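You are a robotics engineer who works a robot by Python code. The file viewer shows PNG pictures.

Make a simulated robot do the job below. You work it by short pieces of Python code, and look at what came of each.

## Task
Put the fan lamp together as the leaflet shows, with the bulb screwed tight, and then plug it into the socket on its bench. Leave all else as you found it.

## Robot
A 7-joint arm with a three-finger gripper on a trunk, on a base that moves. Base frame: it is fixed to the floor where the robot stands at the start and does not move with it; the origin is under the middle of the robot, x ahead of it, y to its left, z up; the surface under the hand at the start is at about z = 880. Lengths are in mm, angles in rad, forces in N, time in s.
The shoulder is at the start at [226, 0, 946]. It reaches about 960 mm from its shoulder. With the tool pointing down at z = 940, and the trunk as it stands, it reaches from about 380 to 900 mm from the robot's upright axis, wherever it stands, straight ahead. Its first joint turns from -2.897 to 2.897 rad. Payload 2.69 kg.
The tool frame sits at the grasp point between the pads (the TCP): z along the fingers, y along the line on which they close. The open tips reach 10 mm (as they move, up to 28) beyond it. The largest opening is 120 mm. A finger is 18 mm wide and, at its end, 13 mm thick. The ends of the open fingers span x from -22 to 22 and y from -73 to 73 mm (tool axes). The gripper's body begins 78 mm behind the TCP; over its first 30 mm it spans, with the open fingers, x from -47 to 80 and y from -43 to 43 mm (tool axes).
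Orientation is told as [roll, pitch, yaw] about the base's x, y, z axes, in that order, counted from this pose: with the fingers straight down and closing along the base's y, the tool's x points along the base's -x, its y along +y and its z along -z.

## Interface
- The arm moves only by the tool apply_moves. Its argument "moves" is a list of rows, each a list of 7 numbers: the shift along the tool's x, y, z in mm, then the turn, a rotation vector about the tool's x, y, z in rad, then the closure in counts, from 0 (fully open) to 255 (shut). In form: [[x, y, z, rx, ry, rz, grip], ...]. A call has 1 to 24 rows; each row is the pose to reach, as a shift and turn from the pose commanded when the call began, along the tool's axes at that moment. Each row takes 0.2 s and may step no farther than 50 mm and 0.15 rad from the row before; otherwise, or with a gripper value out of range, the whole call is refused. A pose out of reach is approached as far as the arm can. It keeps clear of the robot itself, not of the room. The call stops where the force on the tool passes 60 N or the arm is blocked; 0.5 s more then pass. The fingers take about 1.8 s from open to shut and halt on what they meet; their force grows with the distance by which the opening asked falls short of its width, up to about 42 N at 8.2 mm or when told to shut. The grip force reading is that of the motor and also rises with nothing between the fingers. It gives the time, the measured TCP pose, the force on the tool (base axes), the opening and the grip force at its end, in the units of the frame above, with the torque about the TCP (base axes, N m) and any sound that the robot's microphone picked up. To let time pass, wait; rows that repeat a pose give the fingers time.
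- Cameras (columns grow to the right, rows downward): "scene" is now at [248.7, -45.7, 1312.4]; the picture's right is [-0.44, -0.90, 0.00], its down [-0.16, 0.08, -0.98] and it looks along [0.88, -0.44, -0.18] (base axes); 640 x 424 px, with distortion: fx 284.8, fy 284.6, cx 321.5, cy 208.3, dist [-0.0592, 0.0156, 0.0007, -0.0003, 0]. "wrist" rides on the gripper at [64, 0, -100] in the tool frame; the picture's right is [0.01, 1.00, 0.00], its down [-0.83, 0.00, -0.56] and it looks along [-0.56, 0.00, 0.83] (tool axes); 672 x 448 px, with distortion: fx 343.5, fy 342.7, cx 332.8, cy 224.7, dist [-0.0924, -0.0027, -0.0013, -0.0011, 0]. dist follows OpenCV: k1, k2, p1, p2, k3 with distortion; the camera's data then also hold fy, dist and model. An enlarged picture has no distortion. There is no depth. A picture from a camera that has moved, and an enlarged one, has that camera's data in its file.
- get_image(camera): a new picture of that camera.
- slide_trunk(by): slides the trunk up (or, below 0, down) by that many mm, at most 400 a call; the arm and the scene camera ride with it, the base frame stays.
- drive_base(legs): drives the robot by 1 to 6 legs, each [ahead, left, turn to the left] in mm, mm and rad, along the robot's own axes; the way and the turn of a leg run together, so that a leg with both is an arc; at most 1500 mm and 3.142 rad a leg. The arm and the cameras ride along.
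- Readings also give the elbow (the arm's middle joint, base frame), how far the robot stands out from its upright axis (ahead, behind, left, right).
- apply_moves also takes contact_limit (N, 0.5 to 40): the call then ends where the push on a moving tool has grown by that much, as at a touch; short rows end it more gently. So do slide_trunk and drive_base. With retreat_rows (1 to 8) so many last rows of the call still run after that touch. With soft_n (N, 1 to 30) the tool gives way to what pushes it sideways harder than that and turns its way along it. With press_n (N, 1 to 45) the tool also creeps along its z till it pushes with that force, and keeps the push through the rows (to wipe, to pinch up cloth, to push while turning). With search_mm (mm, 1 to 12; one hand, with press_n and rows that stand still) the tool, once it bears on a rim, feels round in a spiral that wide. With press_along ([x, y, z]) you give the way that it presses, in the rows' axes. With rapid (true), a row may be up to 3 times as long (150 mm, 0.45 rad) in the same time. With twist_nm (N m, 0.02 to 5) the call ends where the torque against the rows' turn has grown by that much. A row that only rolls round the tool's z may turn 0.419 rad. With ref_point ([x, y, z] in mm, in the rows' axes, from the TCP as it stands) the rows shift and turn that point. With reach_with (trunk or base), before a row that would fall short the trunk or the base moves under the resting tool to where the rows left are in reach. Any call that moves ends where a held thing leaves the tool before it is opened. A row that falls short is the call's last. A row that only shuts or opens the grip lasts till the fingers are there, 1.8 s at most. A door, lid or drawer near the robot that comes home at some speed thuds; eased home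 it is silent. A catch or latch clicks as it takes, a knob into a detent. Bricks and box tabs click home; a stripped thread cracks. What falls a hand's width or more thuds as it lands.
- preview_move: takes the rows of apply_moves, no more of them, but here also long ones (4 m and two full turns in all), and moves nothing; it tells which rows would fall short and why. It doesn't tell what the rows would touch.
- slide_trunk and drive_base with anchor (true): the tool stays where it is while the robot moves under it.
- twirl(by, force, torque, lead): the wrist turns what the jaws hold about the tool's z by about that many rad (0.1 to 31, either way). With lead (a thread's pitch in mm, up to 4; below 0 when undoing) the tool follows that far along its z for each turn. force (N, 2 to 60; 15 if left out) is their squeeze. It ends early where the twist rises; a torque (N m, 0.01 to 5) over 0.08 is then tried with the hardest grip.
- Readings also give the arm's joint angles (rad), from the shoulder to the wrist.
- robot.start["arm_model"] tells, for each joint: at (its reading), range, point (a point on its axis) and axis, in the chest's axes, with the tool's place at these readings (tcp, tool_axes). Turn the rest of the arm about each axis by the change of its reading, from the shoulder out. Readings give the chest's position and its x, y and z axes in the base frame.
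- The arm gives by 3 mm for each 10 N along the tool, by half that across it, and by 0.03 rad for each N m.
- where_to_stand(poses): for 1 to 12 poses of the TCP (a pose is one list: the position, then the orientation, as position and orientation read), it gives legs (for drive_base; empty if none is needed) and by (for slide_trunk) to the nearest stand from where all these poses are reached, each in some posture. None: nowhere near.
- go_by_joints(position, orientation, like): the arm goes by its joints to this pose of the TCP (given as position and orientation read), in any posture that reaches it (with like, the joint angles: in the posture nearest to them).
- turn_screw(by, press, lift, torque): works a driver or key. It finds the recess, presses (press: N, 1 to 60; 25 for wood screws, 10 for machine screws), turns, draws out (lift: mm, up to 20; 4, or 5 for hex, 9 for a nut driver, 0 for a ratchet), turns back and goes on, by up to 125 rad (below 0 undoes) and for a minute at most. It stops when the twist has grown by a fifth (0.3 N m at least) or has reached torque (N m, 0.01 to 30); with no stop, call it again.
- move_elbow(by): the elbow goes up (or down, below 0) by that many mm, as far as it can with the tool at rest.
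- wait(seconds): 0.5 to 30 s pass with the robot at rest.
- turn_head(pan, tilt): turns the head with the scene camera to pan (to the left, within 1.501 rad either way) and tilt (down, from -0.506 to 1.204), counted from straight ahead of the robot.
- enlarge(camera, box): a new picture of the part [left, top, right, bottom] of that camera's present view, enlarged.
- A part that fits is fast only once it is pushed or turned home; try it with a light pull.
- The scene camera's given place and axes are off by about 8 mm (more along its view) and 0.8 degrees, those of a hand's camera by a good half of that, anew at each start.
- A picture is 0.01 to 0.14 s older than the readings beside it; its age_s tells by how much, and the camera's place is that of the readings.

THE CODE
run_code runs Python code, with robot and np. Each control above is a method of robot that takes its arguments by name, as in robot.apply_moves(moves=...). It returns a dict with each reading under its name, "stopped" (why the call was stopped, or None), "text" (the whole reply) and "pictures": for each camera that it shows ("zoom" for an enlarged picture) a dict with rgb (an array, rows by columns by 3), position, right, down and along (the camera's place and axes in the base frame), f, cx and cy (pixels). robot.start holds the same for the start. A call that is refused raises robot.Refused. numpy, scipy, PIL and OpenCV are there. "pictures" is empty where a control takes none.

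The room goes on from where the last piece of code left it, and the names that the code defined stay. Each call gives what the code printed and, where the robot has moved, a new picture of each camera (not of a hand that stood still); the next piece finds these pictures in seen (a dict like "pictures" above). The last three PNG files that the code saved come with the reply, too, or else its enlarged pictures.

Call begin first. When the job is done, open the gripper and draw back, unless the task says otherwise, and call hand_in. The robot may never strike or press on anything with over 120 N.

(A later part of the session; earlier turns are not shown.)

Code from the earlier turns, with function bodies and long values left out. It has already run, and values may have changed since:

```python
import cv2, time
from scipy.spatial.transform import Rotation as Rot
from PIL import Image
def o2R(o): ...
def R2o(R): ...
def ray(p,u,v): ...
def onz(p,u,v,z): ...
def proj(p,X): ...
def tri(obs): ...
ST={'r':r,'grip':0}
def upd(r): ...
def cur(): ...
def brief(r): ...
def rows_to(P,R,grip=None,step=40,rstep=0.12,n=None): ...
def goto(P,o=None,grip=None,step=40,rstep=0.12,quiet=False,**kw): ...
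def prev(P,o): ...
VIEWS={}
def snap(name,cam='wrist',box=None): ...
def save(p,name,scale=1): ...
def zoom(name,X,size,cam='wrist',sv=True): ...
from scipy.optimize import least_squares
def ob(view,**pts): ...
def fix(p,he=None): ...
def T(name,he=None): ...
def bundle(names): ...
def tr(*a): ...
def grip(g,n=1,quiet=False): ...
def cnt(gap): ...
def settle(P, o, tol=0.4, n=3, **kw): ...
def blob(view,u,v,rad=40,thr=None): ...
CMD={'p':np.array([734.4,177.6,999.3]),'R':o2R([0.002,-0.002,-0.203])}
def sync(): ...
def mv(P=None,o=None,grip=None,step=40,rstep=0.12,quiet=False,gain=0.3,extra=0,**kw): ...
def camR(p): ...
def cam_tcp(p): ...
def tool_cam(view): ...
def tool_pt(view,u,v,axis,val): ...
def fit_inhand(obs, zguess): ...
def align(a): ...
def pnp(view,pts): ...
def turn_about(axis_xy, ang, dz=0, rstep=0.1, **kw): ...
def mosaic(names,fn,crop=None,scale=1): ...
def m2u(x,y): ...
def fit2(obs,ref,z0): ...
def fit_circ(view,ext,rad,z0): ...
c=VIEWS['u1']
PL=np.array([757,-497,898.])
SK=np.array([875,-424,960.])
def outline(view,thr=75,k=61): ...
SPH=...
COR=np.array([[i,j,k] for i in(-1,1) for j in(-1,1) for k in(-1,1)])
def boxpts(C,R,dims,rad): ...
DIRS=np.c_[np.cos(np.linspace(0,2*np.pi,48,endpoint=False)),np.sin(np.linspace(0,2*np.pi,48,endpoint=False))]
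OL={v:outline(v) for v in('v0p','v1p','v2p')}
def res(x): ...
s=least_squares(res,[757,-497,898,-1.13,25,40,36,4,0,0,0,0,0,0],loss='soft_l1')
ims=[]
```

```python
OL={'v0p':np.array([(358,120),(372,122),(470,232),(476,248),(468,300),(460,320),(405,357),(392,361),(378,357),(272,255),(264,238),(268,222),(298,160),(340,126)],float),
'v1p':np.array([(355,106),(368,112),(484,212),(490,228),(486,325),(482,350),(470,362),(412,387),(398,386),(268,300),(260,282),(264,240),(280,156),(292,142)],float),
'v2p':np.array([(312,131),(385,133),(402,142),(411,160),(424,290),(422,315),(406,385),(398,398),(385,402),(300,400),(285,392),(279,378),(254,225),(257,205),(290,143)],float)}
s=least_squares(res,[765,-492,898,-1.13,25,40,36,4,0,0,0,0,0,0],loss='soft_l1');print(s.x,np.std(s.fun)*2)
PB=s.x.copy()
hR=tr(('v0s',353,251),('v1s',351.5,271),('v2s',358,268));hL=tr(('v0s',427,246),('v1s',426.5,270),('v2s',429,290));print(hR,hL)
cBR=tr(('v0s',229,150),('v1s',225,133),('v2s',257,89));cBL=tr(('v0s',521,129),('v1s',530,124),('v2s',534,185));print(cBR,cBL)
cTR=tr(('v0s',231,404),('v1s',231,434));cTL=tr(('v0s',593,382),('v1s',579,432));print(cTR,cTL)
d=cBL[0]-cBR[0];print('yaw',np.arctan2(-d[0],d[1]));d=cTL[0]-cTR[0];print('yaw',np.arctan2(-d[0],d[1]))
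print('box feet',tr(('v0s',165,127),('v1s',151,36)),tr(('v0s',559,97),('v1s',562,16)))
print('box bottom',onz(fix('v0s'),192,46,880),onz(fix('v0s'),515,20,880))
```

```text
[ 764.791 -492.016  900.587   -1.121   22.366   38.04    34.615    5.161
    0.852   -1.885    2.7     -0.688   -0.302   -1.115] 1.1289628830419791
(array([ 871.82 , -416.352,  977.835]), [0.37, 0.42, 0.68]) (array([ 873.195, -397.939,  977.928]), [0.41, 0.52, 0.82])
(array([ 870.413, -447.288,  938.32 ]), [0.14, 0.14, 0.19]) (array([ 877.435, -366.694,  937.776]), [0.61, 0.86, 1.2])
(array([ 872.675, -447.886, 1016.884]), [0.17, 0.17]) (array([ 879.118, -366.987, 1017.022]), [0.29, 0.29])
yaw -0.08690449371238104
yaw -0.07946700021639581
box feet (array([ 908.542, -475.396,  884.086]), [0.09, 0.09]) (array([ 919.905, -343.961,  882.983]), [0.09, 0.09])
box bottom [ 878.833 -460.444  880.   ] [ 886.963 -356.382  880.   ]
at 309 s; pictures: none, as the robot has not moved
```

```python
AM=robot.start['arm_model'];Q0=np.array(AM['at']);PT=np.array(AM['point']);AX=np.array(AM['axis']);RNG=np.array(AM['range'])
TA=Rot.from_matrix(np.array(AM['tool_axes']).T).as_matrix()
def fk(q,chest):
    R=np.eye(3);t=np.zeros(3);J=[];A=[]
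    for i in range(7):
        J.append(R@PT[i]+t+chest);A.append(R@AX[i])
        Q=Rot.from_rotvec(AX[i]/np.linalg.norm(AX[i])*(q[i]-Q0[i])).as_matrix()
        t=t+R@(PT[i]-Q@PT[i]);R=R@Q
    return R@np.array(AM['tcp'])+t+chest,R@TA,np.array(J),np.array(A)
r=ST['r'];p,R,J,A=fk(r['joint angles'],np.array(r['chest position']));print(p,R2o(R),r['position'],J[3],r['elbow'])
def ik(P,R,q0,chest,w=0.02):
    def f(q):
        p,Rq,_,_=fk(q,chest)
        return np.r_[(p-P)/100,Rot.from_matrix(R.T@Rq).as_rotvec()*2,w*(q-q0)]
    s=least_squares(f,np.clip(q0,RNG[:,0]+0.03,RNG[:,1]-0.03),bounds=(RNG[:,0]+0.02,RNG[:,1]-0.02));return s.x,np.linalg.norm(s.fun[:6])*100
TH=np.radians(75)
def toolR(a,b,th=TH):
    a=np.array(a,float);b=np.array(b,float);z=np.sin(th)*a-np.cos(th)*b;x=np.sin(th)*b+np.cos(th)*a
    return np.stack([x,np.cross(z,x),z],1)
az=lambda t:np.array([np.cos(t),np.sin(t),0.])
UP=np.array([0,0,1.]);NS=az(-0.083);LS=az(-0.083+np.pi/2)
def slerp(Ra,Rb,t): return Ra@Rot.from_rotvec(Rot.from_matrix(Ra.T@Rb).as_rotvec()*t).as_matrix()
def simpath(W,q,chest):
    for (Pa,Ra),(Pb,Rb) in zip(W[:-1],W[1:]):
        for t in np.linspace(0,1,7)[1:]:
            q,e=ik(np.array(Pa)*(1-t)+np.array(Pb)*t,slerp(Ra,Rb,t),q,chest)
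        _,_,J,_=fk(q,chest);print(np.array(Pb),'q',q.round(2),'err %.1f'%e,'elbow',J[3].round(),'wrist',J[5].round())
    return q
for by in(-200,-330,-450):
    print('by',by);chest=np.array([126,by,1030.])
    q=np.array([-0.6,1.9,1.35,1.5,1.26,1.8,2.1])
    W=[([740,-105+by,1000],o2R([0,0,0])),([765,-492,935],o2R([0,0,-1.12])),([760,-470,940],o2R([0,0,-0.3])),([700,-460,1000],toolR(az(-0.3),UP)),([740,-465,918],toolR(az(-0.3),UP)),([740,-440,1000],toolR(az(-0.1),UP)),([820,-385,978],toolR(NS,LS))]
    simpath(W,q,chest)
```

```text
[ 699.57  -469.708 1027.931] [ 0.004 -0.103  0.45 ] [700.3, -470.6, 1029.2] [ 517.411 -176.706 1150.559] [516.2, -176.3, 1152.1]
by -200
[ 765 -492  935] q [-0.15  1.67  1.33  1.33  1.57  1.81  2.98] err 23.1 elbow [ 584. -180. 1074.] wrist [ 743. -491. 1169.]
[ 760 -470  940] q [-0.18  1.66  1.3   1.3   1.55  1.86  2.3 ] err 0.0 elbow [ 584. -171. 1072.] wrist [ 760. -470. 1175.]
[ 700 -460 1000] q [0.2  2.14 2.55 2.34 2.84 1.99 2.98] err 173.2 elbow [ 534. -282. 1201.] wrist [ 444. -426.  882.]
[ 740 -465  918] q [0.14 2.14 2.55 2.24 2.84 1.7  2.98] err 146.8 elbow [ 538. -265. 1201.] wrist [ 486. -429.  883.]
[ 740 -440 1000] q [0.15 2.14 2.55 2.23 2.78 1.92 2.98] err 172.0 elbow [ 538. -267. 1201.] wrist [ 487. -432.  883.]
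[ 820 -385  978] q [-0.78  1.86  1.68  2.19  2.84  1.03  2.98] err 48.6 elbow [ 497.   18. 1129.] wrist [ 601. -318. 1046.]
by -330
[ 765 -492  935] q [-0.45  1.62  1.27  1.59  1.57  1.86  2.98] err 36.1 elbow [ 563. -203. 1059.] wrist [ 736. -501. 1169.]
[ 760 -470  940] q [-0.48  1.61  1.23  1.52  1.55  1.91  2.39] err 0.0 elbow [ 560. -194. 1055.] wrist [ 760. -470. 1175.]
[ 700 -460 1000] q [-0.02  2.14  2.55  2.45  2.84  1.99  2.98] err 183.1 elbow [ 545. -342. 1201.] wrist [ 448. -488.  884.]
[ 740 -465  918] q [-0.05  2.14  2.55  2.4   2.84  1.85  2.98] err 157.4 elbow [ 545. -334. 1201.] wrist [ 472. -489.  882.]
[ 740 -440 1000] q [-0.09  2.14  2.55  2.37  2.84  1.99  2.98] err 175.9 elbow [ 545. -322. 1201.] wrist [ 486. -482.  882.]
[ 820 -385  978] q [-1.14  1.89  1.65  2.24  2.84  0.73  2.98] err 55.8 elbow [ 400.  -33. 1139.] wrist [ 603. -320. 1055.]
by -450
[ 765 -492  935] q [-0.71  1.62  1.26  1.74  1.57  1.87  2.98] err 63.0 elbow [ 520. -241. 1057.] wrist [ 721. -521. 1167.]
[ 760 -470  940] q [-0.73  1.58  1.2   1.59  1.55  1.94  2.57] err 0.0 elbow [ 517. -236. 1045.] wrist [ 760. -470. 1175.]
[ 700 -460 1000] q [-0.24  2.14  2.55  2.51  2.84  1.99  2.98] err 205.5 elbow [ 540. -394. 1201.] wrist [ 458. -554.  887.]
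[ 740 -465  918] q [-0.25  2.14  2.55  2.46  2.84  1.91  2.98] err 180.0 elbow [ 540. -392. 1201.] wrist [ 474. -555.  885.]
[ 740 -440 1000] q [-0.29  2.14  2.55  2.4   2.84  1.99  2.98] err 192.1 elbow [ 536. -377. 1201.] wrist [ 500. -545.  883.]
[ 820 -385  978] q [-1.41  1.91  1.67  2.16  2.84  0.39  2.98] err 62.8 elbow [ 317. -119. 1145.] wrist [ 605. -320. 1060.]
at 309 s; pictures: none, as the robot has not moved
```

```python
for by in(-200,-330):
  for cz in (1030,):
    print('by',by,cz);chest=np.array([126,by,cz*1.])
    q=np.array([-0.6,1.9,1.35,1.5,1.26,1.8,0.1])
    W=[([740,-105+by,1000],o2R([0,0,2.0])),([765,-492,935],toolR(az(-1.12),UP,0)),([765,-480,940],toolR(az(-0.3),UP,0)),([720,-460,1000],toolR(az(-0.3),UP)),([740,-465,918],toolR(az(-0.3),UP)),([740,-440,1000],toolR(az(-0.1),UP)),([780,-385,978],toolR(NS,LS)),([840,-385,978],toolR(NS,LS))]
    simpath(W,q,chest)
```

```text
by -200 1030
[ 765 -492  935] q [-0.14  1.81  1.52  1.23  1.36  1.7   0.01] err 0.0 elbow [ 577. -188. 1117.] wrist [ 765. -492. 1170.]
[ 765 -480  940] q [-0.17  1.85  1.55  1.25  1.31  1.67 -0.8 ] err 0.0 elbow [ 573. -177. 1130.] wrist [ 765. -480. 1175.]
[ 720 -460 1000] q [-0.58  1.85  1.58  2.36  2.72  1.41 -1.74] err 0.0 elbow [ 535.  -39. 1128.] wrist [ 503. -393. 1061.]
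[ 740 -465  918] q [-0.36  2.14  2.06  2.29  2.84  1.29 -2.25] err 0.9 elbow [ 529. -121. 1211.] wrist [ 523. -399.  980.]
[ 740 -440 1000] q [-0.47  2.14  1.75  2.29  2.55  1.45 -2.05] err 0.0 elbow [ 514.  -92. 1220.] wrist [ 514. -417. 1061.]
[ 780 -385  978] q [ 1.49  1.09 -1.59  2.31  2.84  1.13 -0.31] err 13.8 elbow [ 286. -516.  864.] wrist [ 560. -300.  959.]
[ 840 -385  978] q [ 1.27  0.86 -1.33  2.12  2.84  1.04 -0.57] err 13.3 elbow [ 340. -456.  801.] wrist [ 622. -296.  962.]
by -330 1030
[ 765 -492  935] q [-0.47  1.8   1.46  1.48  1.35  1.7   0.09] err 0.0 elbow [ 554. -203. 1116.] wrist [ 765. -492. 1170.]
[ 765 -480  940] q [-0.5   1.86  1.5   1.49  1.29  1.66 -0.71] err 0.0 elbow [ 545. -196. 1134.] wrist [ 765. -480. 1175.]
[ 720 -460 1000] q [-1.04  1.57  1.46  2.53  2.74  1.22 -1.4 ] err 0.0 elbow [ 439.  -38. 1035.] wrist [ 503. -393. 1061.]
[ 740 -465  918] q [-1.05  1.04  1.48  2.44  2.84  1.21 -0.91] err 17.2 elbow [412. -77. 850.] wrist [ 532. -385.  998.]
[ 740 -440 1000] q [-0.96  1.94  1.59  2.47  2.72  1.32 -1.82] err 0.0 elbow [ 448.  -76. 1160.] wrist [ 514. -417. 1061.]
[ 780 -385  978] q [-1.21  0.66  1.31  2.37  2.81  0.83 -2.  ] err 0.0 elbow [ 339. -129.  751.] wrist [ 558. -305.  978.]
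[ 840 -385  978] q [-1.06  0.75  1.22  2.18  2.81  0.75 -2.04] err 0.0 elbow [ 380. -125.  775.] wrist [ 618. -305.  978.]
at 309 s; pictures: none, as the robot has not moved
```

```python
for by in(-250,-330):
  for cz in (1030,):
    print('by',by,cz);chest=np.array([126,by,cz*1.])
    q=np.array([-0.8,2.0,1.5,2.3,-0.4,-1.3,1.3])
    W=[([740,-460,1040],toolR(az(-0.3),UP)),([740,-460,1040],toolR(az(-0.3),UP)),([700,-450,930],toolR(az(-0.3),UP)),([750,-465,918],toolR(az(-0.3),UP)),([740,-440,1000],toolR(az(-0.1),UP)),([780,-385,978],toolR(NS,LS)),([840,-385,978],toolR(NS,LS))]
    simpath(W,q,chest)
```

```text
by -250 1030
[ 740 -460 1040] q [-0.79  2.01  1.51  2.37 -0.54 -1.19  1.38] err 0.0 elbow [ 480.  -43. 1184.] wrist [ 523. -393. 1101.]
[ 700 -450  930] q [-0.72  1.84  1.81  2.51 -0.18 -1.38  1.25] err 0.0 elbow [ 511.  -46. 1119.] wrist [ 483. -383.  991.]
[ 750 -465  918] q [-0.66  1.81  1.84  2.35 -0.16 -1.28  1.26] err 0.0 elbow [ 524.  -60. 1107.] wrist [ 533. -398.  979.]
[ 740 -440 1000] q [-0.67  1.94  1.62  2.38 -0.48 -1.49  1.29] err 0.0 elbow [ 512.  -69. 1158.] wrist [ 514. -417. 1061.]
[ 780 -385  978] q [-1.04  1.05  1.52  2.36  0.06 -0.95  0.49] err 0.0 elbow [415.   1. 851.] wrist [ 558. -305.  978.]
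[ 840 -385  978] q [-0.95  1.09  1.46  2.17  0.03 -0.84  0.48] err 0.0 elbow [442. -11. 866.] wrist [ 618. -305.  978.]
by -330 1030
[ 740 -460 1040] q [-1.08  1.99  1.47  2.45 -0.5  -1.01  1.43] err 0.0 elbow [ 411.  -58. 1180.] wrist [ 523. -393. 1101.]
[ 700 -450  930] q [-1.04  1.77  1.78  2.55 -0.11 -1.13  1.38] err 13.6 elbow [ 435.  -42. 1093.] wrist [ 497. -384.  991.]
[ 750 -465  918] q [-0.96  1.73  1.81  2.43 -0.09 -1.11  1.39] err 0.0 elbow [ 460.  -58. 1080.] wrist [ 533. -398.  979.]
[ 740 -440 1000] q [-0.96  1.87  1.57  2.47 -0.41 -1.34  1.38] err 0.0 elbow [ 452.  -69. 1138.] wrist [ 514. -417. 1061.]
[ 780 -385  978] q [-1.28  0.95  1.48  2.37 -0.17 -0.76  0.74] err 0.0 elbow [345. -58. 822.] wrist [ 558. -305.  978.]
[ 840 -385  978] q [-1.14  0.99  1.41  2.18 -0.19 -0.69  0.73] err 0.0 elbow [385. -67. 839.] wrist [ 618. -305.  978.]
at 309 s; pictures: none, as the robot has not moved
```

```python
mv([690,-440,1130],[0,0,0.8],gain=0.3,quiet=True)
mv([690,-240,1130],[0,0,1.6],gain=0.3,quiet=True)
r=upd(robot.drive_base(legs=[[0,-250,0]]));print(r['text']);sync()
r=upd(robot.turn_head(pan=-0.35,tilt=0.6))
```

```text
t: 314.7
position: [690.0, -489.5, 1128.6]
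orientation: [-0.001, -0.007, 1.597]
force: [-0.1, -0.2, -0.2]
ft_torque: [0.02, -0.01, 0.01]
finger_gap: 119.8
grasp_force: 0.0
joint angles: [-0.291, 2.152, 1.375, 1.283, 1.042, 1.892, 0.407]
elbow: [521.8, -194.9, 1233.4]
trunk travel left (down, up): [-608.0, 5.0]
robot x, y, heading: [-2.0, -251.0, -0.003]
stands out: [771.0, 306.0, 306.0, 327.0]
chest position: [126.5, -248.5, 1030.9]
chest axes: [[1.0, 0.0001, 0.0], [-0.0001, 1.0, 0.0003], [0.0, -0.0003, 1.0]]
head pan, tilt: [-0.702, 0.6]
at 316 s; pictures: scene, wrist
```

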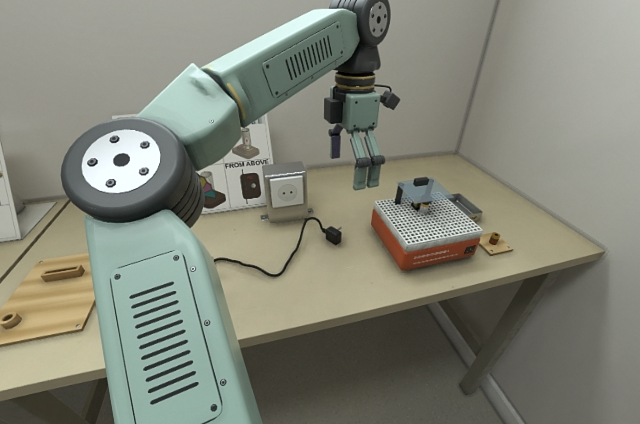

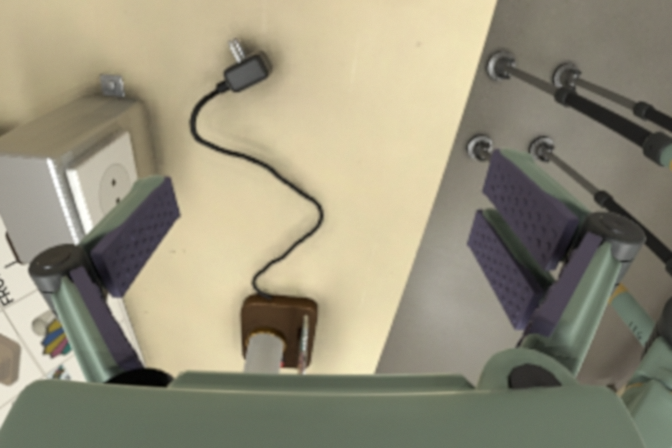

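```python
Rt=toolR(az(-1.121),UP,0)
mv([700,-480,960],Rt,grip=cnt(38),gain=0.3,extra=3,quiet=True)
mv([700,-480,920],Rt,gain=0.3,quiet=True,contact_limit=3)
r=mv([700,-480,895],Rt,gain=0.0,contact_limit=3,step=1.5)
ZT=r['position'][2]
mv([700,-480,975],Rt,grip=cnt(56),gain=0.3,quiet=True)
mv([764.8,-492,975],Rt,gain=0.3,extra=2)
zoom('w0',[765,-492,905],110)
```

```text
t 322.3 pos [700.7, -479.3, 908.5] ori [0.001, 0.0, 2.022] F [-1.1, 0.0, 0.9] T [0.01, 0.05, -0.02] gap 38.2 gf 0.1 stopped stopped in row 10: the force on the tool changed by as much as was asked; the commanded pose now lies on the row's line, as far along as the tool got
   q [-0.4, 1.88, 1.567, 1.655, 1.262, 1.548, -0.133] elbow [554.6, -148.8, 1140.4]
   > joints allow a turn about the tool's z of: [3.142, -2.967]
   > stopped in row 10: the force on the tool changed by as much as was asked; the commanded pose now lies on the row's line, as far along as the tool got
t 324.1 pos [765.9, -491.1, 975.2] ori [0.002, 0.0, 2.022] F [-0.2, 0.0, -0.5] T [-0.01, 0.01, -0.03] gap 55.8 gf 0.0 stopped None
   q [-0.255, 1.927, 1.553, 1.29, 1.23, 1.684, 0.063] elbow [559.1, -198.4, 1157.1]
   > mean force: [1.2, -0.66, -0.26]
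   > joints allow a turn about the tool's z of: [2.967, -3.142]
at 324 s; pictures: scene, wrist, w0.png
```

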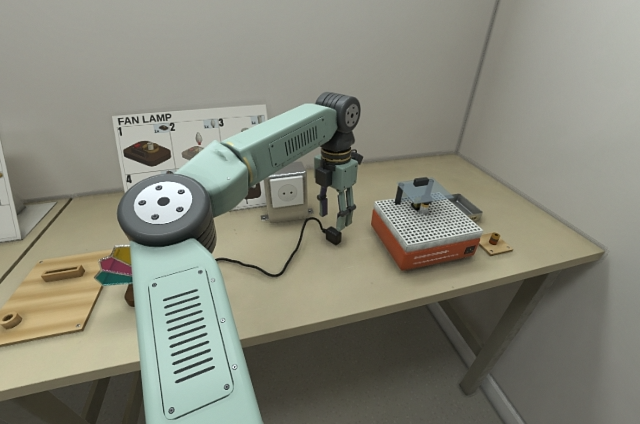

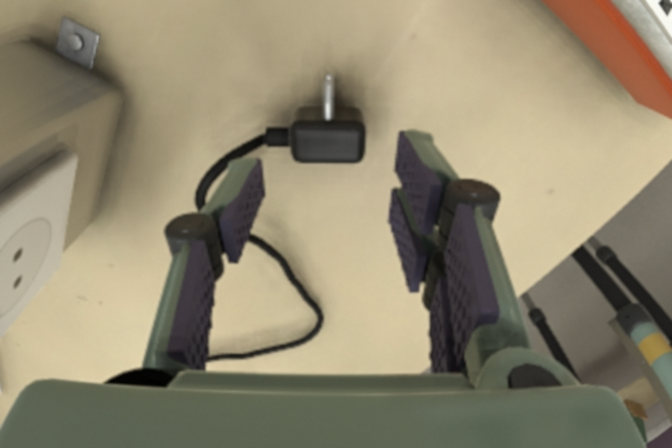

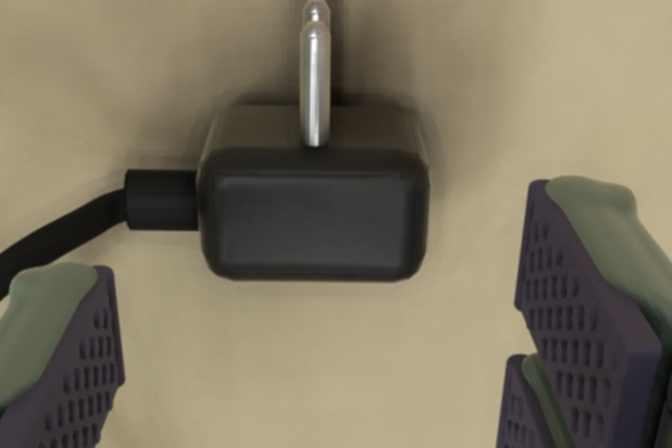

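```python
print(tool_pt('w0',314,225,2,975-917),tool_pt('w0',197,200,2,975-912),tool_pt('w0',431,200,2,975-912))
r=mv([764.8,-492,934.5],Rt,gain=0.2,contact_limit=2.5)
zoom('w1',[765,-492,905],110);zoom('w1s',[765,-492,915],110,'scene')
```

```text
[ 0.755 -0.103 58.   ] [  2.913 -19.572  63.   ] [ 3.516 19.213 63.   ]
t 326.1 pos [764.8, -492.8, 932.3] ori [0.001, 0.0, 2.022] F [-0.5, -0.5, -0.4] T [0.0, -0.03, -0.02] gap 55.8 gf 0.1 stopped None
   q [-0.269, 1.878, 1.588, 1.347, 1.269, 1.621, 0.037] elbow [565.3, -190.6, 1141.3]
   > joints allow a turn about the tool's z of: [2.967, -3.142]
at 326 s; pictures: scene, wrist, w1.png, w1s.png
```

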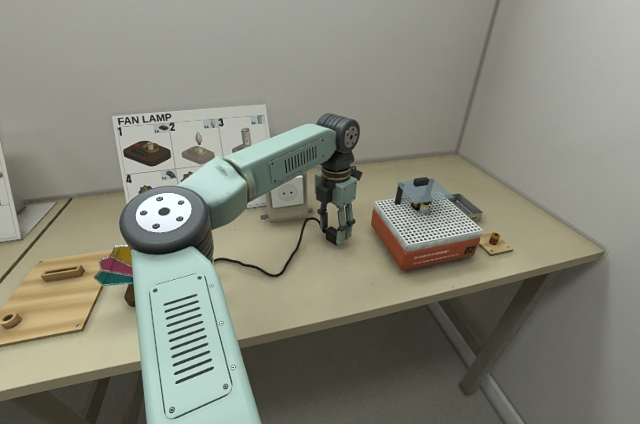

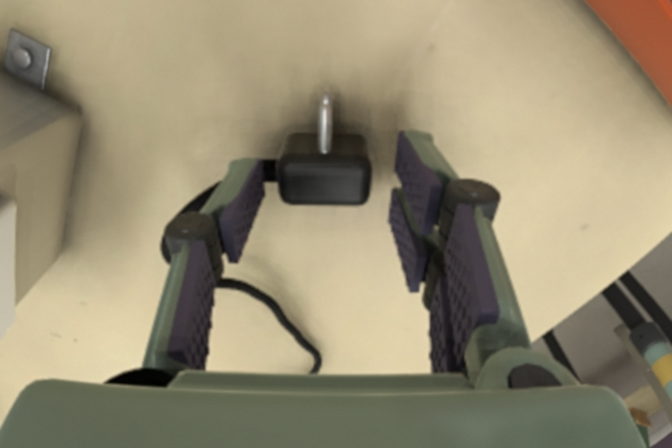

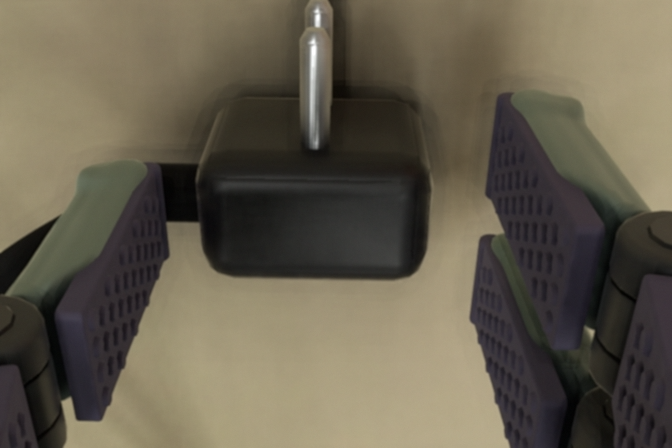

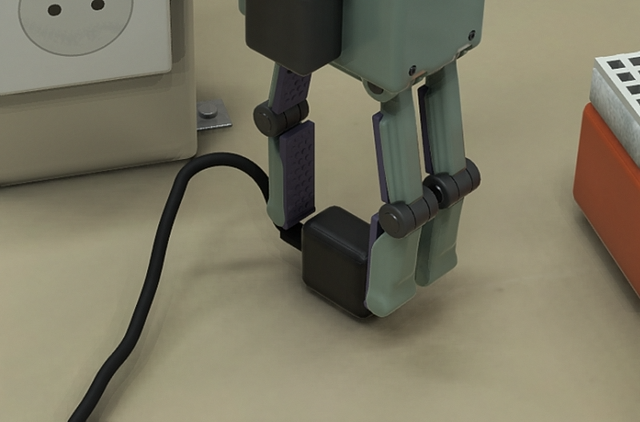

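```python
mv(CMD['p']+Rt@[1.5,-1.3,0],gain=0,quiet=True)
mv(grip=cnt(44),gain=0,quiet=True)
mv(grip=cnt(33),gain=0,extra=3)
mv(CMD['p']+[0,0,5],gain=0,contact_limit=6,quiet=True)
Rt2=toolR(az(-0.25),UP,0)
mv([757,-496,CMD['p'][2]],Rt2,gain=0,rstep=0.07,extra=3)
zoom('w2',[757,-496,905],110);zoom('w2s',[757,-466,915],200,'scene')
```

```text
t 328.6 pos [767.1, -494.3, 933.5] ori [0.001, 0.0, 2.022] F [0.6, -0.1, -0.6] T [-0.03, 0.01, -0.05] gap 41.3 gf 39.8 stopped None
   q [-0.264, 1.876, 1.59, 1.337, 1.269, 1.623, 0.042] elbow [567.0, -193.6, 1139.4]
   > mean force: [-0.08, -0.12, 0.04]
   > joints allow a turn about the tool's z of: [2.967, -3.142]
t 332.5 pos [756.8, -497.9, 938.6] ori [0.001, -0.003, 2.892] F [0.9, 0.0, -1.1] T [-0.01, 0.01, -0.05] gap 41.3 gf 38.9 stopped None
   q [-0.265, 1.944, 1.651, 1.361, 1.187, 1.574, -0.833] elbow [559.8, -196.0, 1160.5]
   > mean force: [-0.09, 0.0, -0.28]
   > joints allow a turn about the tool's z of: [3.84, -2.269]
at 333 s; pictures: scene, wrist, w2.png, w2s.png
```

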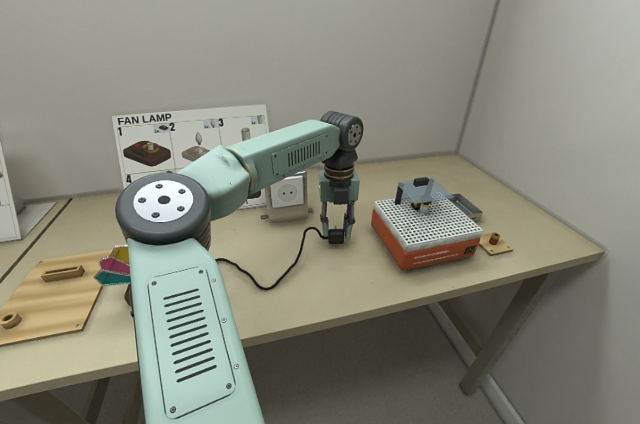

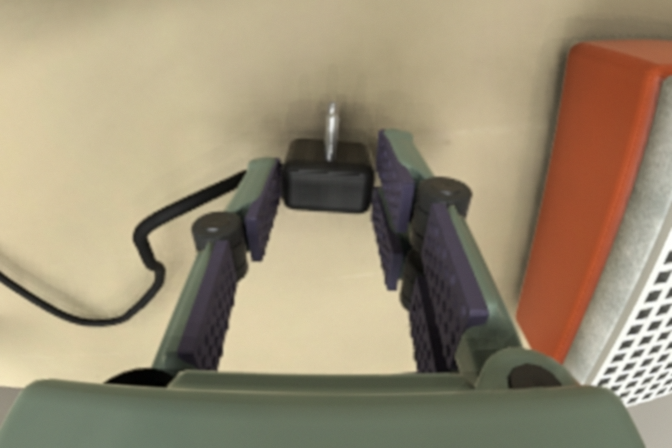

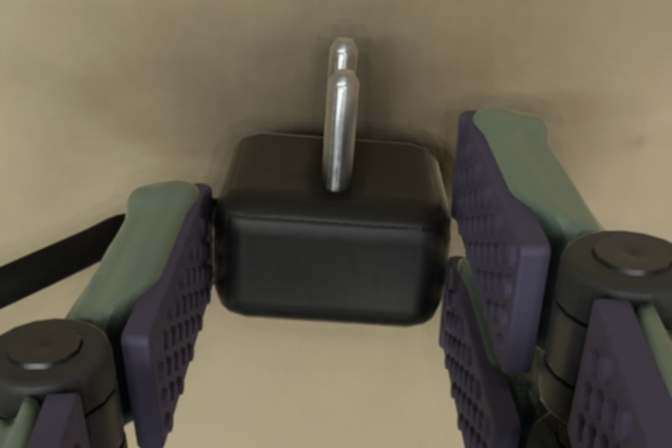

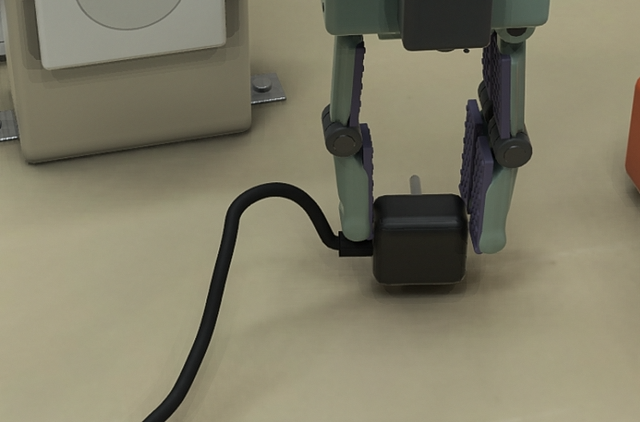

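```python
r=mv(CMD['p']+[0,0,-9],gain=0,contact_limit=3,step=1)
mv(grip=cnt(58),gain=0,extra=2,quiet=True)
mv(CMD['p']+[0,0,45],gain=0.3,extra=2)
zoom('w3',[757,-496,905],110);zoom('w3s',[757,-466,915],200,'scene')
```

```text
t 335.1 pos [757.3, -497.7, 933.5] ori [0.001, -0.002, 2.89] F [0.8, 0.3, 0.1] T [0.0, 0.02, -0.03] gap 41.3 gf 39.1 stopped stopped in row 10: the force on the tool changed by as much as was asked; the commanded pose now lies on the row's line, as far along as the tool got
   q [-0.267, 1.937, 1.656, 1.368, 1.192, 1.566, -0.834] elbow [558.8, -193.8, 1157.2]
   > joints allow a turn about the tool's z of: [3.84, -2.269]
   > stopped in row 10: the force on the tool changed by as much as was asked; the commanded pose now lies on the row's line, as far along as the tool got
t 337.3 pos [756.0, -498.4, 977.4] ori [0.001, -0.002, 2.89] F [1.0, -0.1, -0.1] T [-0.02, 0.03, 0.01] gap 57.6 gf 0.0 stopped None
   q [-0.257, 1.97, 1.595, 1.316, 1.175, 1.648, -0.819] elbow [555.7, -200.0, 1172.7]
   > mean force: [-0.19, 0.4, 0.74]
   > joints allow a turn about the tool's z of: [3.84, -2.269]
at 337 s; pictures: scene, wrist, w3.png, w3s.png
```

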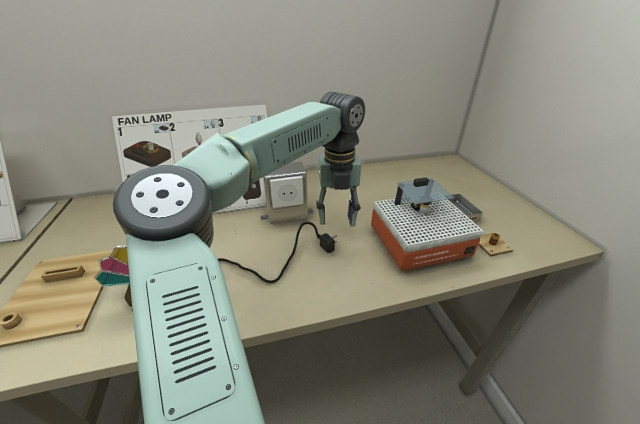

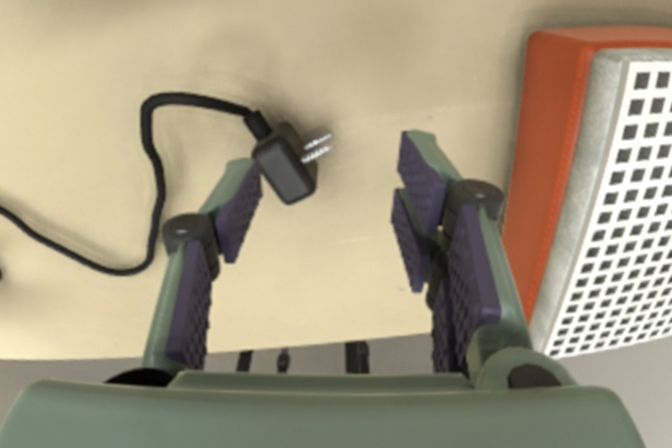

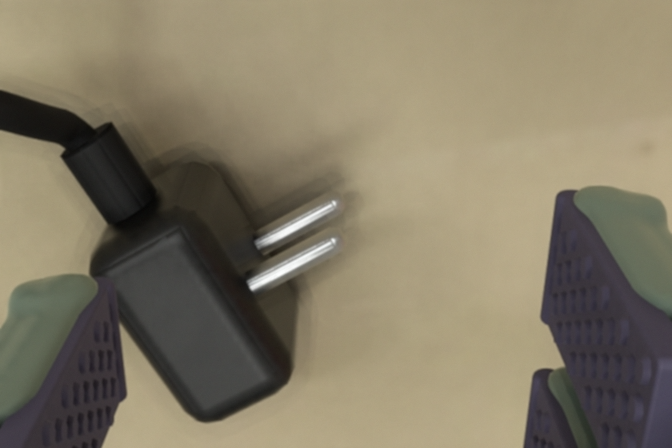

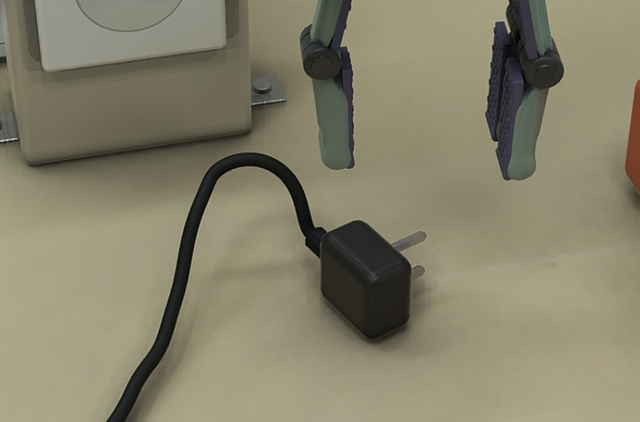

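```python
c=fix('w3')
tp=onz(c,334,243,909);tb=onz(c,252,285,909);tl=onz(c,334,205,890);re=onz(c,88,138,899.5)
print(tp,tb,tl,re,np.arctan2(*(tp-tb)[[1,0]]))
e1=onz(c,97,275,912);e2=onz(c,190,410,912);print(np.arctan2(*(e1-e2)[[1,0]])-np.pi/2, onz(c,185,320,917))
r=ST['r'];p,R,J,A=fk(r['joint angles'],np.array(r['chest position']))
z=zoom('ws',J[5]+[0,0,-60],420,'scene',sv=False)
def cyl(C,a,rad,h0,h1):
    a=a/np.linalg.norm(a);u=np.cross(a,[0.3,0.2,0.9]);u/=np.linalg.norm(u);v=np.cross(a,u);t=np.linspace(0,2*np.pi,40)
    return [C+a*h+rad*(np.outer(np.cos(t),u)+np.outer(np.sin(t),v)) for h in(h0,h1)]
im=z['rgb'].copy()
for k in cyl(J[5],A[5],45,-50,50): cv2.polylines(im,[proj(z,k+[-9,-9,-9]).astype(np.int32)],True,(255,0,0),1)
for k in cyl(J[5],A[6],45,60,110): cv2.polylines(im,[proj(z,k+[-9,-9,-9]).astype(np.int32)],True,(255,255,0),1)
Image.fromarray(im).save('m1.png');print(J[5],A[5])
```

```text
[ 752.792 -496.126  909.   ] [ 748.725 -480.434  909.   ] [ 752.986 -496.074  890.   ] [ 777.168 -459.016  899.5  ] -1.3172097747840956
-1.3253680916550947 [ 748.406 -469.123  917.   ]
[ 757.276 -496.917 1212.385] [ 0.877  0.48  -0.003]
at 337 s; pictures: m1.png
```

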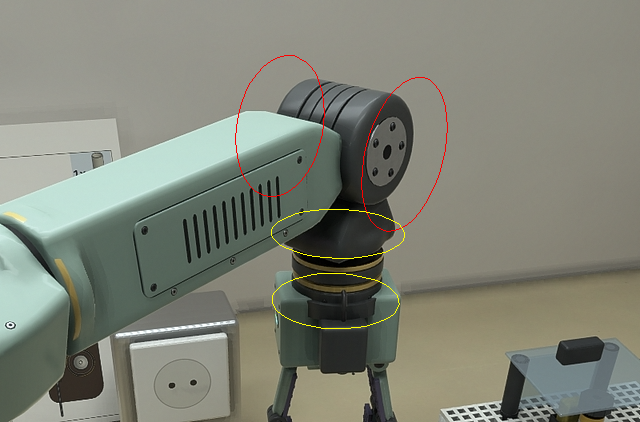

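```python
Rt3=toolR(az(-1.32),UP,0)
mv([746.6,-468.7,975],Rt3,grip=cnt(56),gain=0.3,quiet=True)
r=mv([746.6,-468.7,935],Rt3,gain=0.2,contact_limit=2.5)
zoom('w4',[746.6,-468.7,905],110)
```

```text
t 341.5 pos [745.5, -467.1, 933.8] ori [-0.004, 0.003, 1.82] F [-1.0, -0.6, -0.8] T [-0.02, 0.0, -0.02] gap 55.6 gf 0.1 stopped None
   q [-0.363, 1.85, 1.522, 1.475, 1.3, 1.641, 0.194] elbow [561.8, -158.7, 1130.7]
   > joints allow a turn about the tool's z of: [2.793, -3.316]
at 341 s; pictures: scene, wrist, w4.png
```

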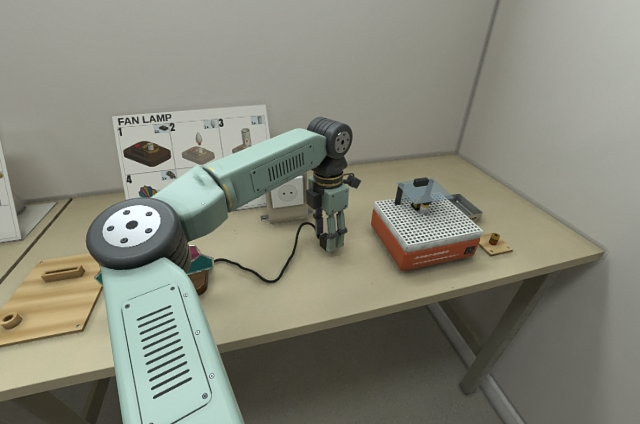

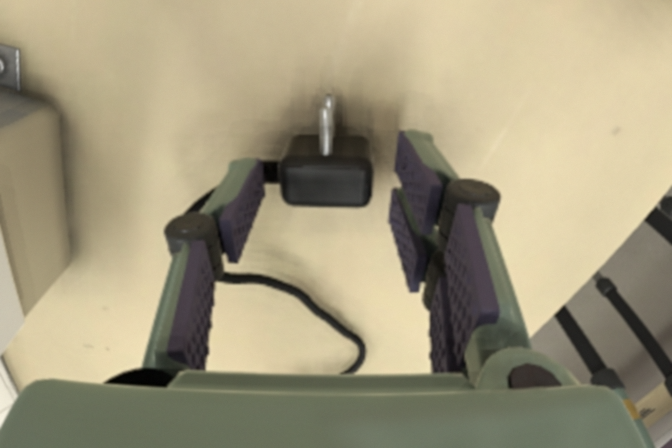

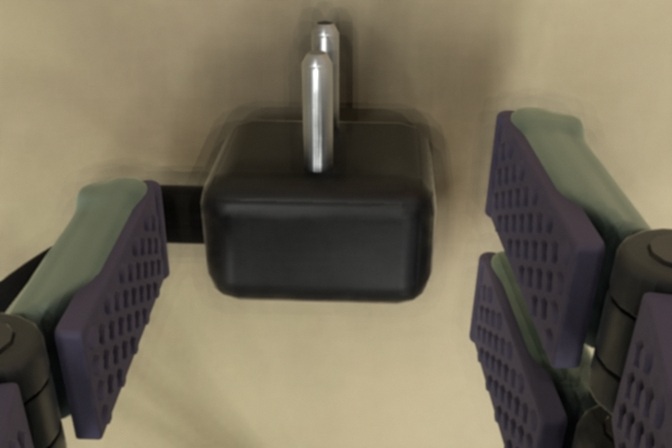

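```python
mv(CMD['p']+Rt3@[0,-0.7,0],gain=0,quiet=True)
mv(grip=cnt(45),gain=0,quiet=True)
mv(grip=cnt(35),gain=0,extra=3)
mv(CMD['p']+[0,0,4],gain=0,contact_limit=6,quiet=True)
z0=CMD['p'][2]
mv([797,-535,z0],toolR(az(-0.95),UP,0),gain=0,rstep=0.05,step=8,contact_limit=6)
mv([785,-514,z0],toolR(az(-1.02),UP,0),gain=0,rstep=0.05,step=8,quiet=True)
r=mv(CMD['p']+[0,0,-8],gain=0,contact_limit=3,step=1,quiet=True)
mv(grip=cnt(43),gain=0,extra=4)
zoom('w5',[785,-514,905],110)
mv(grip=cnt(47),gain=0,extra=3,quiet=True)
mv(grip=cnt(56),gain=0,extra=3,quiet=True)
mv(CMD['p']+[0,0,45],gain=0.3,extra=2,step=10)
zoom('w6',[785,-514,905],130);zoom('w6s',[777,-466,915],200,'scene')
```

```text
t 343.7 pos [745.5, -466.9, 933.7] ori [-0.004, 0.003, 1.82] F [0.2, 0.3, -0.4] T [-0.03, -0.01, -0.02] gap 39.9 gf 23.6 stopped None
   q [-0.365, 1.85, 1.522, 1.475, 1.299, 1.641, 0.194] elbow [559.9, -161.7, 1133.0]
   > mean force: [0.12, -0.1, 0.08]
   > joints allow a turn about the tool's z of: [2.793, -3.316]
t 348.2 pos [796.8, -535.2, 938.0] ori [-0.001, -0.002, 2.197] F [0.0, 1.0, -1.0] T [0.01, 0.0, 0.05] gap 39.9 gf 24.3 stopped None
   q [-0.089, 1.848, 1.607, 1.08, 1.309, 1.67, -0.052] elbow [573.8, -251.5, 1129.5]
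   > joints allow a turn about the tool's z of: [2.967, -2.967]
t 351.4 pos [785.8, -512.6, 933.9] ori [-0.004, 0.002, 2.124] F [-0.3, 0.0, 0.4] T [-0.01, -0.01, -0.02] gap 39.9 gf 24.2 stopped stopped in row 7: the force on the tool changed by as much as was asked; the commanded pose now lies on the row's line, as far along as the tool got
   q [-0.178, 1.85, 1.59, 1.208, 1.309, 1.649, -0.019] elbow [573.7, -223.0, 1127.7]
   > joints allow a turn about the tool's z of: [2.967, -3.142]
   > stopped in row 7: the force on the tool changed by as much as was asked; the commanded pose now lies on the row's line, as far along as the tool got
t 352.6 pos [784.6, -514.3, 933.1] ori [-0.004, 0.002, 2.124] F [-0.2, 0.3, -0.1] T [-0.02, 0.04, -0.01] gap 42.7 gf 0.2 stopped None
   q [-0.176, 1.85, 1.59, 1.208, 1.309, 1.649, -0.021] elbow [575.4, -223.7, 1133.4]
   > mean force: [-0.03, 0.18, 0.18]
   > joints allow a turn about the tool's z of: [2.967, -3.142]
t 356.5 pos [785.2, -514.6, 979.0] ori [-0.004, 0.004, 2.124] F [0.1, -0.5, -1.4] T [0.01, 0.03, 0.04] gap 56.6 gf 0.1 stopped None
   q [-0.157, 1.904, 1.557, 1.145, 1.274, 1.716, 0.005] elbow [568.7, -230.7, 1152.0]
   > mean force: [-0.05, 0.06, -0.09]
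   > joints allow a turn about the tool's z of: [2.967, -3.142]
at 357 s; pictures: scene, wrist, w5.png, w6.png, w6s.png
```

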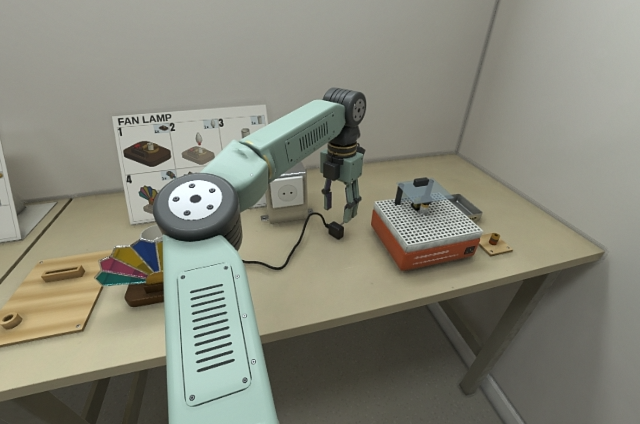

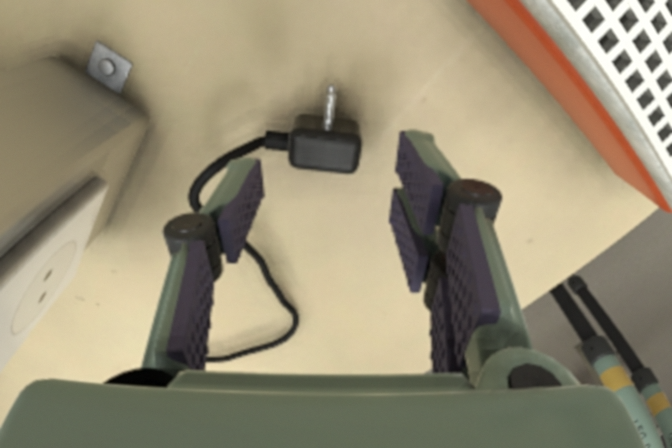

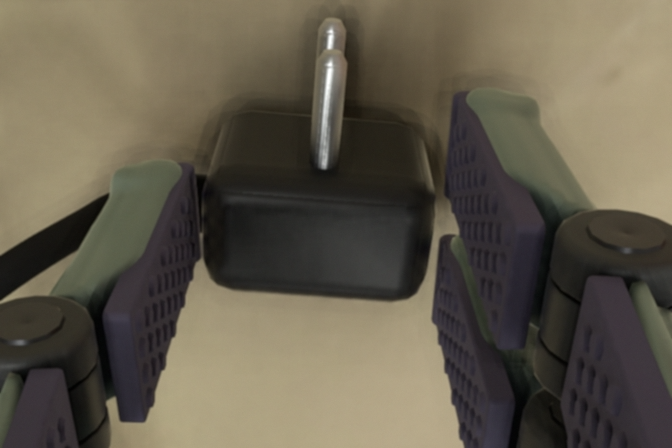

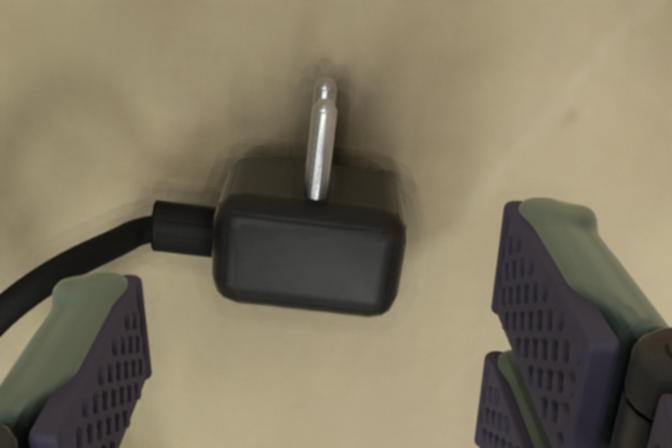

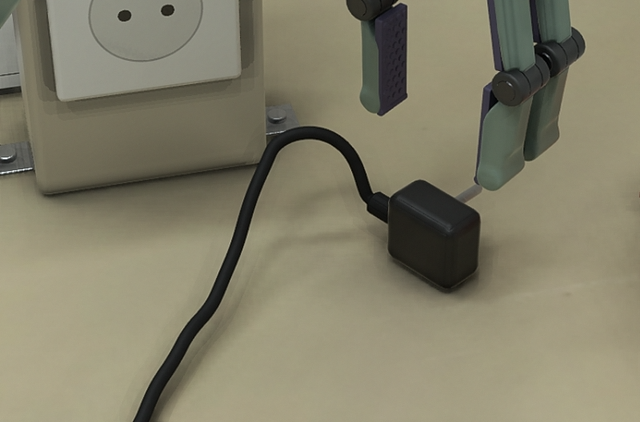

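```python
wf=snap('w6f');c=fix('w6')
tp=onz(c,324,107,909);tb=onz(c,316,197,909);e1=onz(c,235,300,915);e2=onz(c,375,315,915)
AZP=np.arctan2(*(e1-e2)[[1,0]])-np.pi/2;print(tp,tb,np.arctan2(*(tp-tb)[[1,0]]),AZP,onz(c,308,262,917))
PC=tp-29.5*az(AZP);PC[2]=899;print('centre',PC)
sc=dict(VIEWS['w6s'])
def rs(x):
    return np.r_[(proj(sc,np.array([hL[0],hR[0],PC+[0,0,17.5]])+x)-[(124,15),(167,10),(435,203)]).ravel(),x/10]
s=least_squares(rs,np.zeros(3));print('scene offset',s.x,s.fun);SOFF=s.x
sc['position']=sc['position']-SOFF
wp=np.array([(266,139),(240,151),(215,167),(199,185),(195,202),(215,222),(247,247),(262,266),(275,290),(290,307),(296,322),(288,338),(255,350),(210,359)],float)
wd=np.concatenate([np.linspace(a,b,12) for a,b in zip(wp[:-1],wp[1:])])
for uv in [(368,198),(355,162),(335,138),(305,131),(278,143),(262,170),(247,210),(232,255),(212,305),(190,330),(170,360),(150,400)]:
    best=[tri([(sc,*uv),(fix(wf),*w)]) for w in wd];best=[b for b in best if 875<b[0][2]<960]
    b=min(best,key=lambda b:b[1][0]);print(uv,b[0].round(),b[1])
FAN=np.array([[718+0.08*(y),-100+y,z] for y,z in((-107,945),(-108,962),(-92,982),(-84,1005),(-62,1012),(-45,1030),(0,1040))])
for th in(70,75):
    R=toolR(az(AZP),UP,np.radians(th));tips=PC+R@[15,0,0];w=tips-261*R[:,2]
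    print(th,'wrist',w,'fan dist',np.linalg.norm(FAN-w,axis=1).min(),'body low',(tips+R@[-47,0,-104]))
```

```text
[ 797.489 -532.748  909.   ] [ 789.738 -517.554  909.   ] -1.0991277715928804 -1.1173111670112361 [ 785.449 -507.998  917.   ]
centre [ 784.565 -506.23   899.   ]
scene offset [-23.09   -5.122   5.861] [-0.995  2.339 -0.829  1.298  1.758 -3.639 -2.309 -0.512  0.586]
(368, 198) [ 817. -488.  899.] [0.05, 0.05]
(355, 162) [ 824. -484.  915.] [0.33, 0.33]
(335, 138) [ 829. -477.  925.] [0.07, 0.07]
(305, 131) [ 833. -464.  930.] [0.08, 0.08]
(278, 143) [ 832. -452.  927.] [0.13, 0.13]
(262, 170) [ 828. -443.  917.] [0.08, 0.08]
(247, 210) [ 813. -432.  910.] [0.05, 0.05]
(232, 255) [ 747. -406.  944.] [0.07, 0.07]
(212, 305) [ 779. -405.  893.] [0.03, 0.03]
(190, 330) [ 787. -397.  875.] [0.06, 0.06]
(170, 360) [ 733. -376.  913.] [0.18, 0.18]
(150, 400) [ 727. -366.  900.] [0.21, 0.21]
70 wrist [ 679.364 -290.371 1002.363] fan dist 96.50870247263265 body low [ 736.955 -408.541  904.5  ]
75 wrist [ 675.817 -283.094  981.041] fan dist 84.42059941324825 body low [ 736.926 -408.482  895.008]
at 357 s; pictures: none, as the robot has not moved
```

```python
print('table back',onz(VIEWS['u1'],385,131,880),onz(VIEWS['u1'],60,214,880))
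TH=np.radians(73);AZP=-1.108
RG=toolR(az(AZP),UP,TH)
TIPZ=26.5
PG=PC+RG@[15.6,0,2-TIPZ];print('grasp TCP',PG,R2o(RG))
mv([720,-520,1100],toolR(az(-1.0),UP,0.5),gain=0.3)
r=ST['r'];chest=np.array(r['chest position']);qa=np.array(r['joint angles'])
PH=np.array([740,-520,1100.])
for seed in ([-0.6,2.0,1.5,1.8,-1.2,-1.0,1.5],[-0.5,2.1,1.5,1.9,-0.6,-0.8,2.0]):
    qb,e=ik(PH,RG,np.array(seed),chest);print('qb',qb,e,fk(qb,chest)[2][3])
    simpath([(PH,RG),(PG+[0,0,60],RG),(PG,RG)],qb,chest)
    for t in np.linspace(0,1,7):
        p,R,J,A=fk(qa*(1-t)+qb*t,chest);print('  ',p.round(),J[5].round(),J[3].round())
```

```text
table back [ 1075.755 -1189.119   880.   ] [1241.823  105.343  880.   ]
grasp TCP [ 776.141 -489.346  921.081] [0.    1.274 2.034]
t 358.0 pos [718.7, -521.4, 1099.6] ori [-0.005, 0.496, 2.144] F [0.0, -0.5, -0.1] T [-0.01, 0.06, 0.01] gap 56.6 gf 0.0 stopped None
   q [-0.508, 1.934, 1.173, 1.642, 1.293, 1.436, -0.271] elbow [529.3, -113.6, 1172.4]
   > joints allow a turn about the tool's z of: [3.316, -2.793]
qb [-0.818  1.586  1.203  2.022 -1.54  -0.632  2.933] 0.09615364747468502 [ 495.353   -9.311 1048.796]
[ 776.141 -489.346  981.081] q [-0.9   1.79  1.67  2.02 -1.57 -0.11  2.98] err 7.8 elbow [ 471.    5. 1107.] wrist [ 666. -293. 1048.]
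[ 776.141 -489.346  921.081] q [-0.83  1.9   1.91  1.98 -1.41  0.15  2.81] err 0.0 elbow [ 483.  -18. 1136.] wrist [ 676. -288.  990.]
   [ 719. -521. 1099.] [ 657. -427. 1306.] [ 531. -116. 1171.]
   [ 637. -589. 1131.] [ 661. -409. 1280.] [ 530.  -97. 1152.]
   [ 604. -614. 1213.] [ 662. -390. 1255.] [ 527.  -78. 1132.]
   [ 640. -600. 1283.] [ 660. -371. 1231.] [ 522.  -59. 1111.]
   [ 715. -568. 1285.] [ 656. -353. 1209.] [ 515.  -41. 1091.]
   [ 765. -539. 1210.] [ 649. -335. 1188.] [ 506.  -25. 1070.]
   [ 740. -520. 1100.] [ 639. -319. 1169.] [ 495.   -9. 1049.]
qb [-0.935  2.144  1.539  2.021  0.319  0.107  0.733] 0.6626638814367148 [ 432.919  -27.356 1226.995]
[ 776.141 -489.346  981.081] q [-0.89  1.87  1.72  1.99  0.47  0.08  0.9 ] err 0.0 elbow [ 470.   -2. 1131.] wrist [ 676. -288. 1050.]
[ 776.141 -489.346  921.081] q [-0.87  1.75  1.8   1.98  0.53  0.04  0.97] err 0.0 elbow [ 480.    1. 1086.] wrist [ 676. -288.  990.]
   [ 719. -521. 1099.] [ 657. -427. 1306.] [ 531. -116. 1171.]
   [ 700. -542. 1093.] [ 655. -416. 1286.] [ 517.  -98. 1181.]
   [ 686. -558. 1092.] [ 653. -401. 1264.] [ 503.  -81. 1191.]
   [ 682. -566. 1094.] [ 652. -384. 1241.] [ 487.  -65. 1200.]
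   [ 689. -564. 1099.] [ 649. -365. 1217.] [ 470.  -51. 1209.]
   [ 709. -550. 1102.] [ 646. -343. 1193.] [ 452.  -38. 1218.]
   [ 740. -520. 1100.] [ 640. -318. 1168.] [ 433.  -27. 1227.]
at 358 s; pictures: scene, wrist
```

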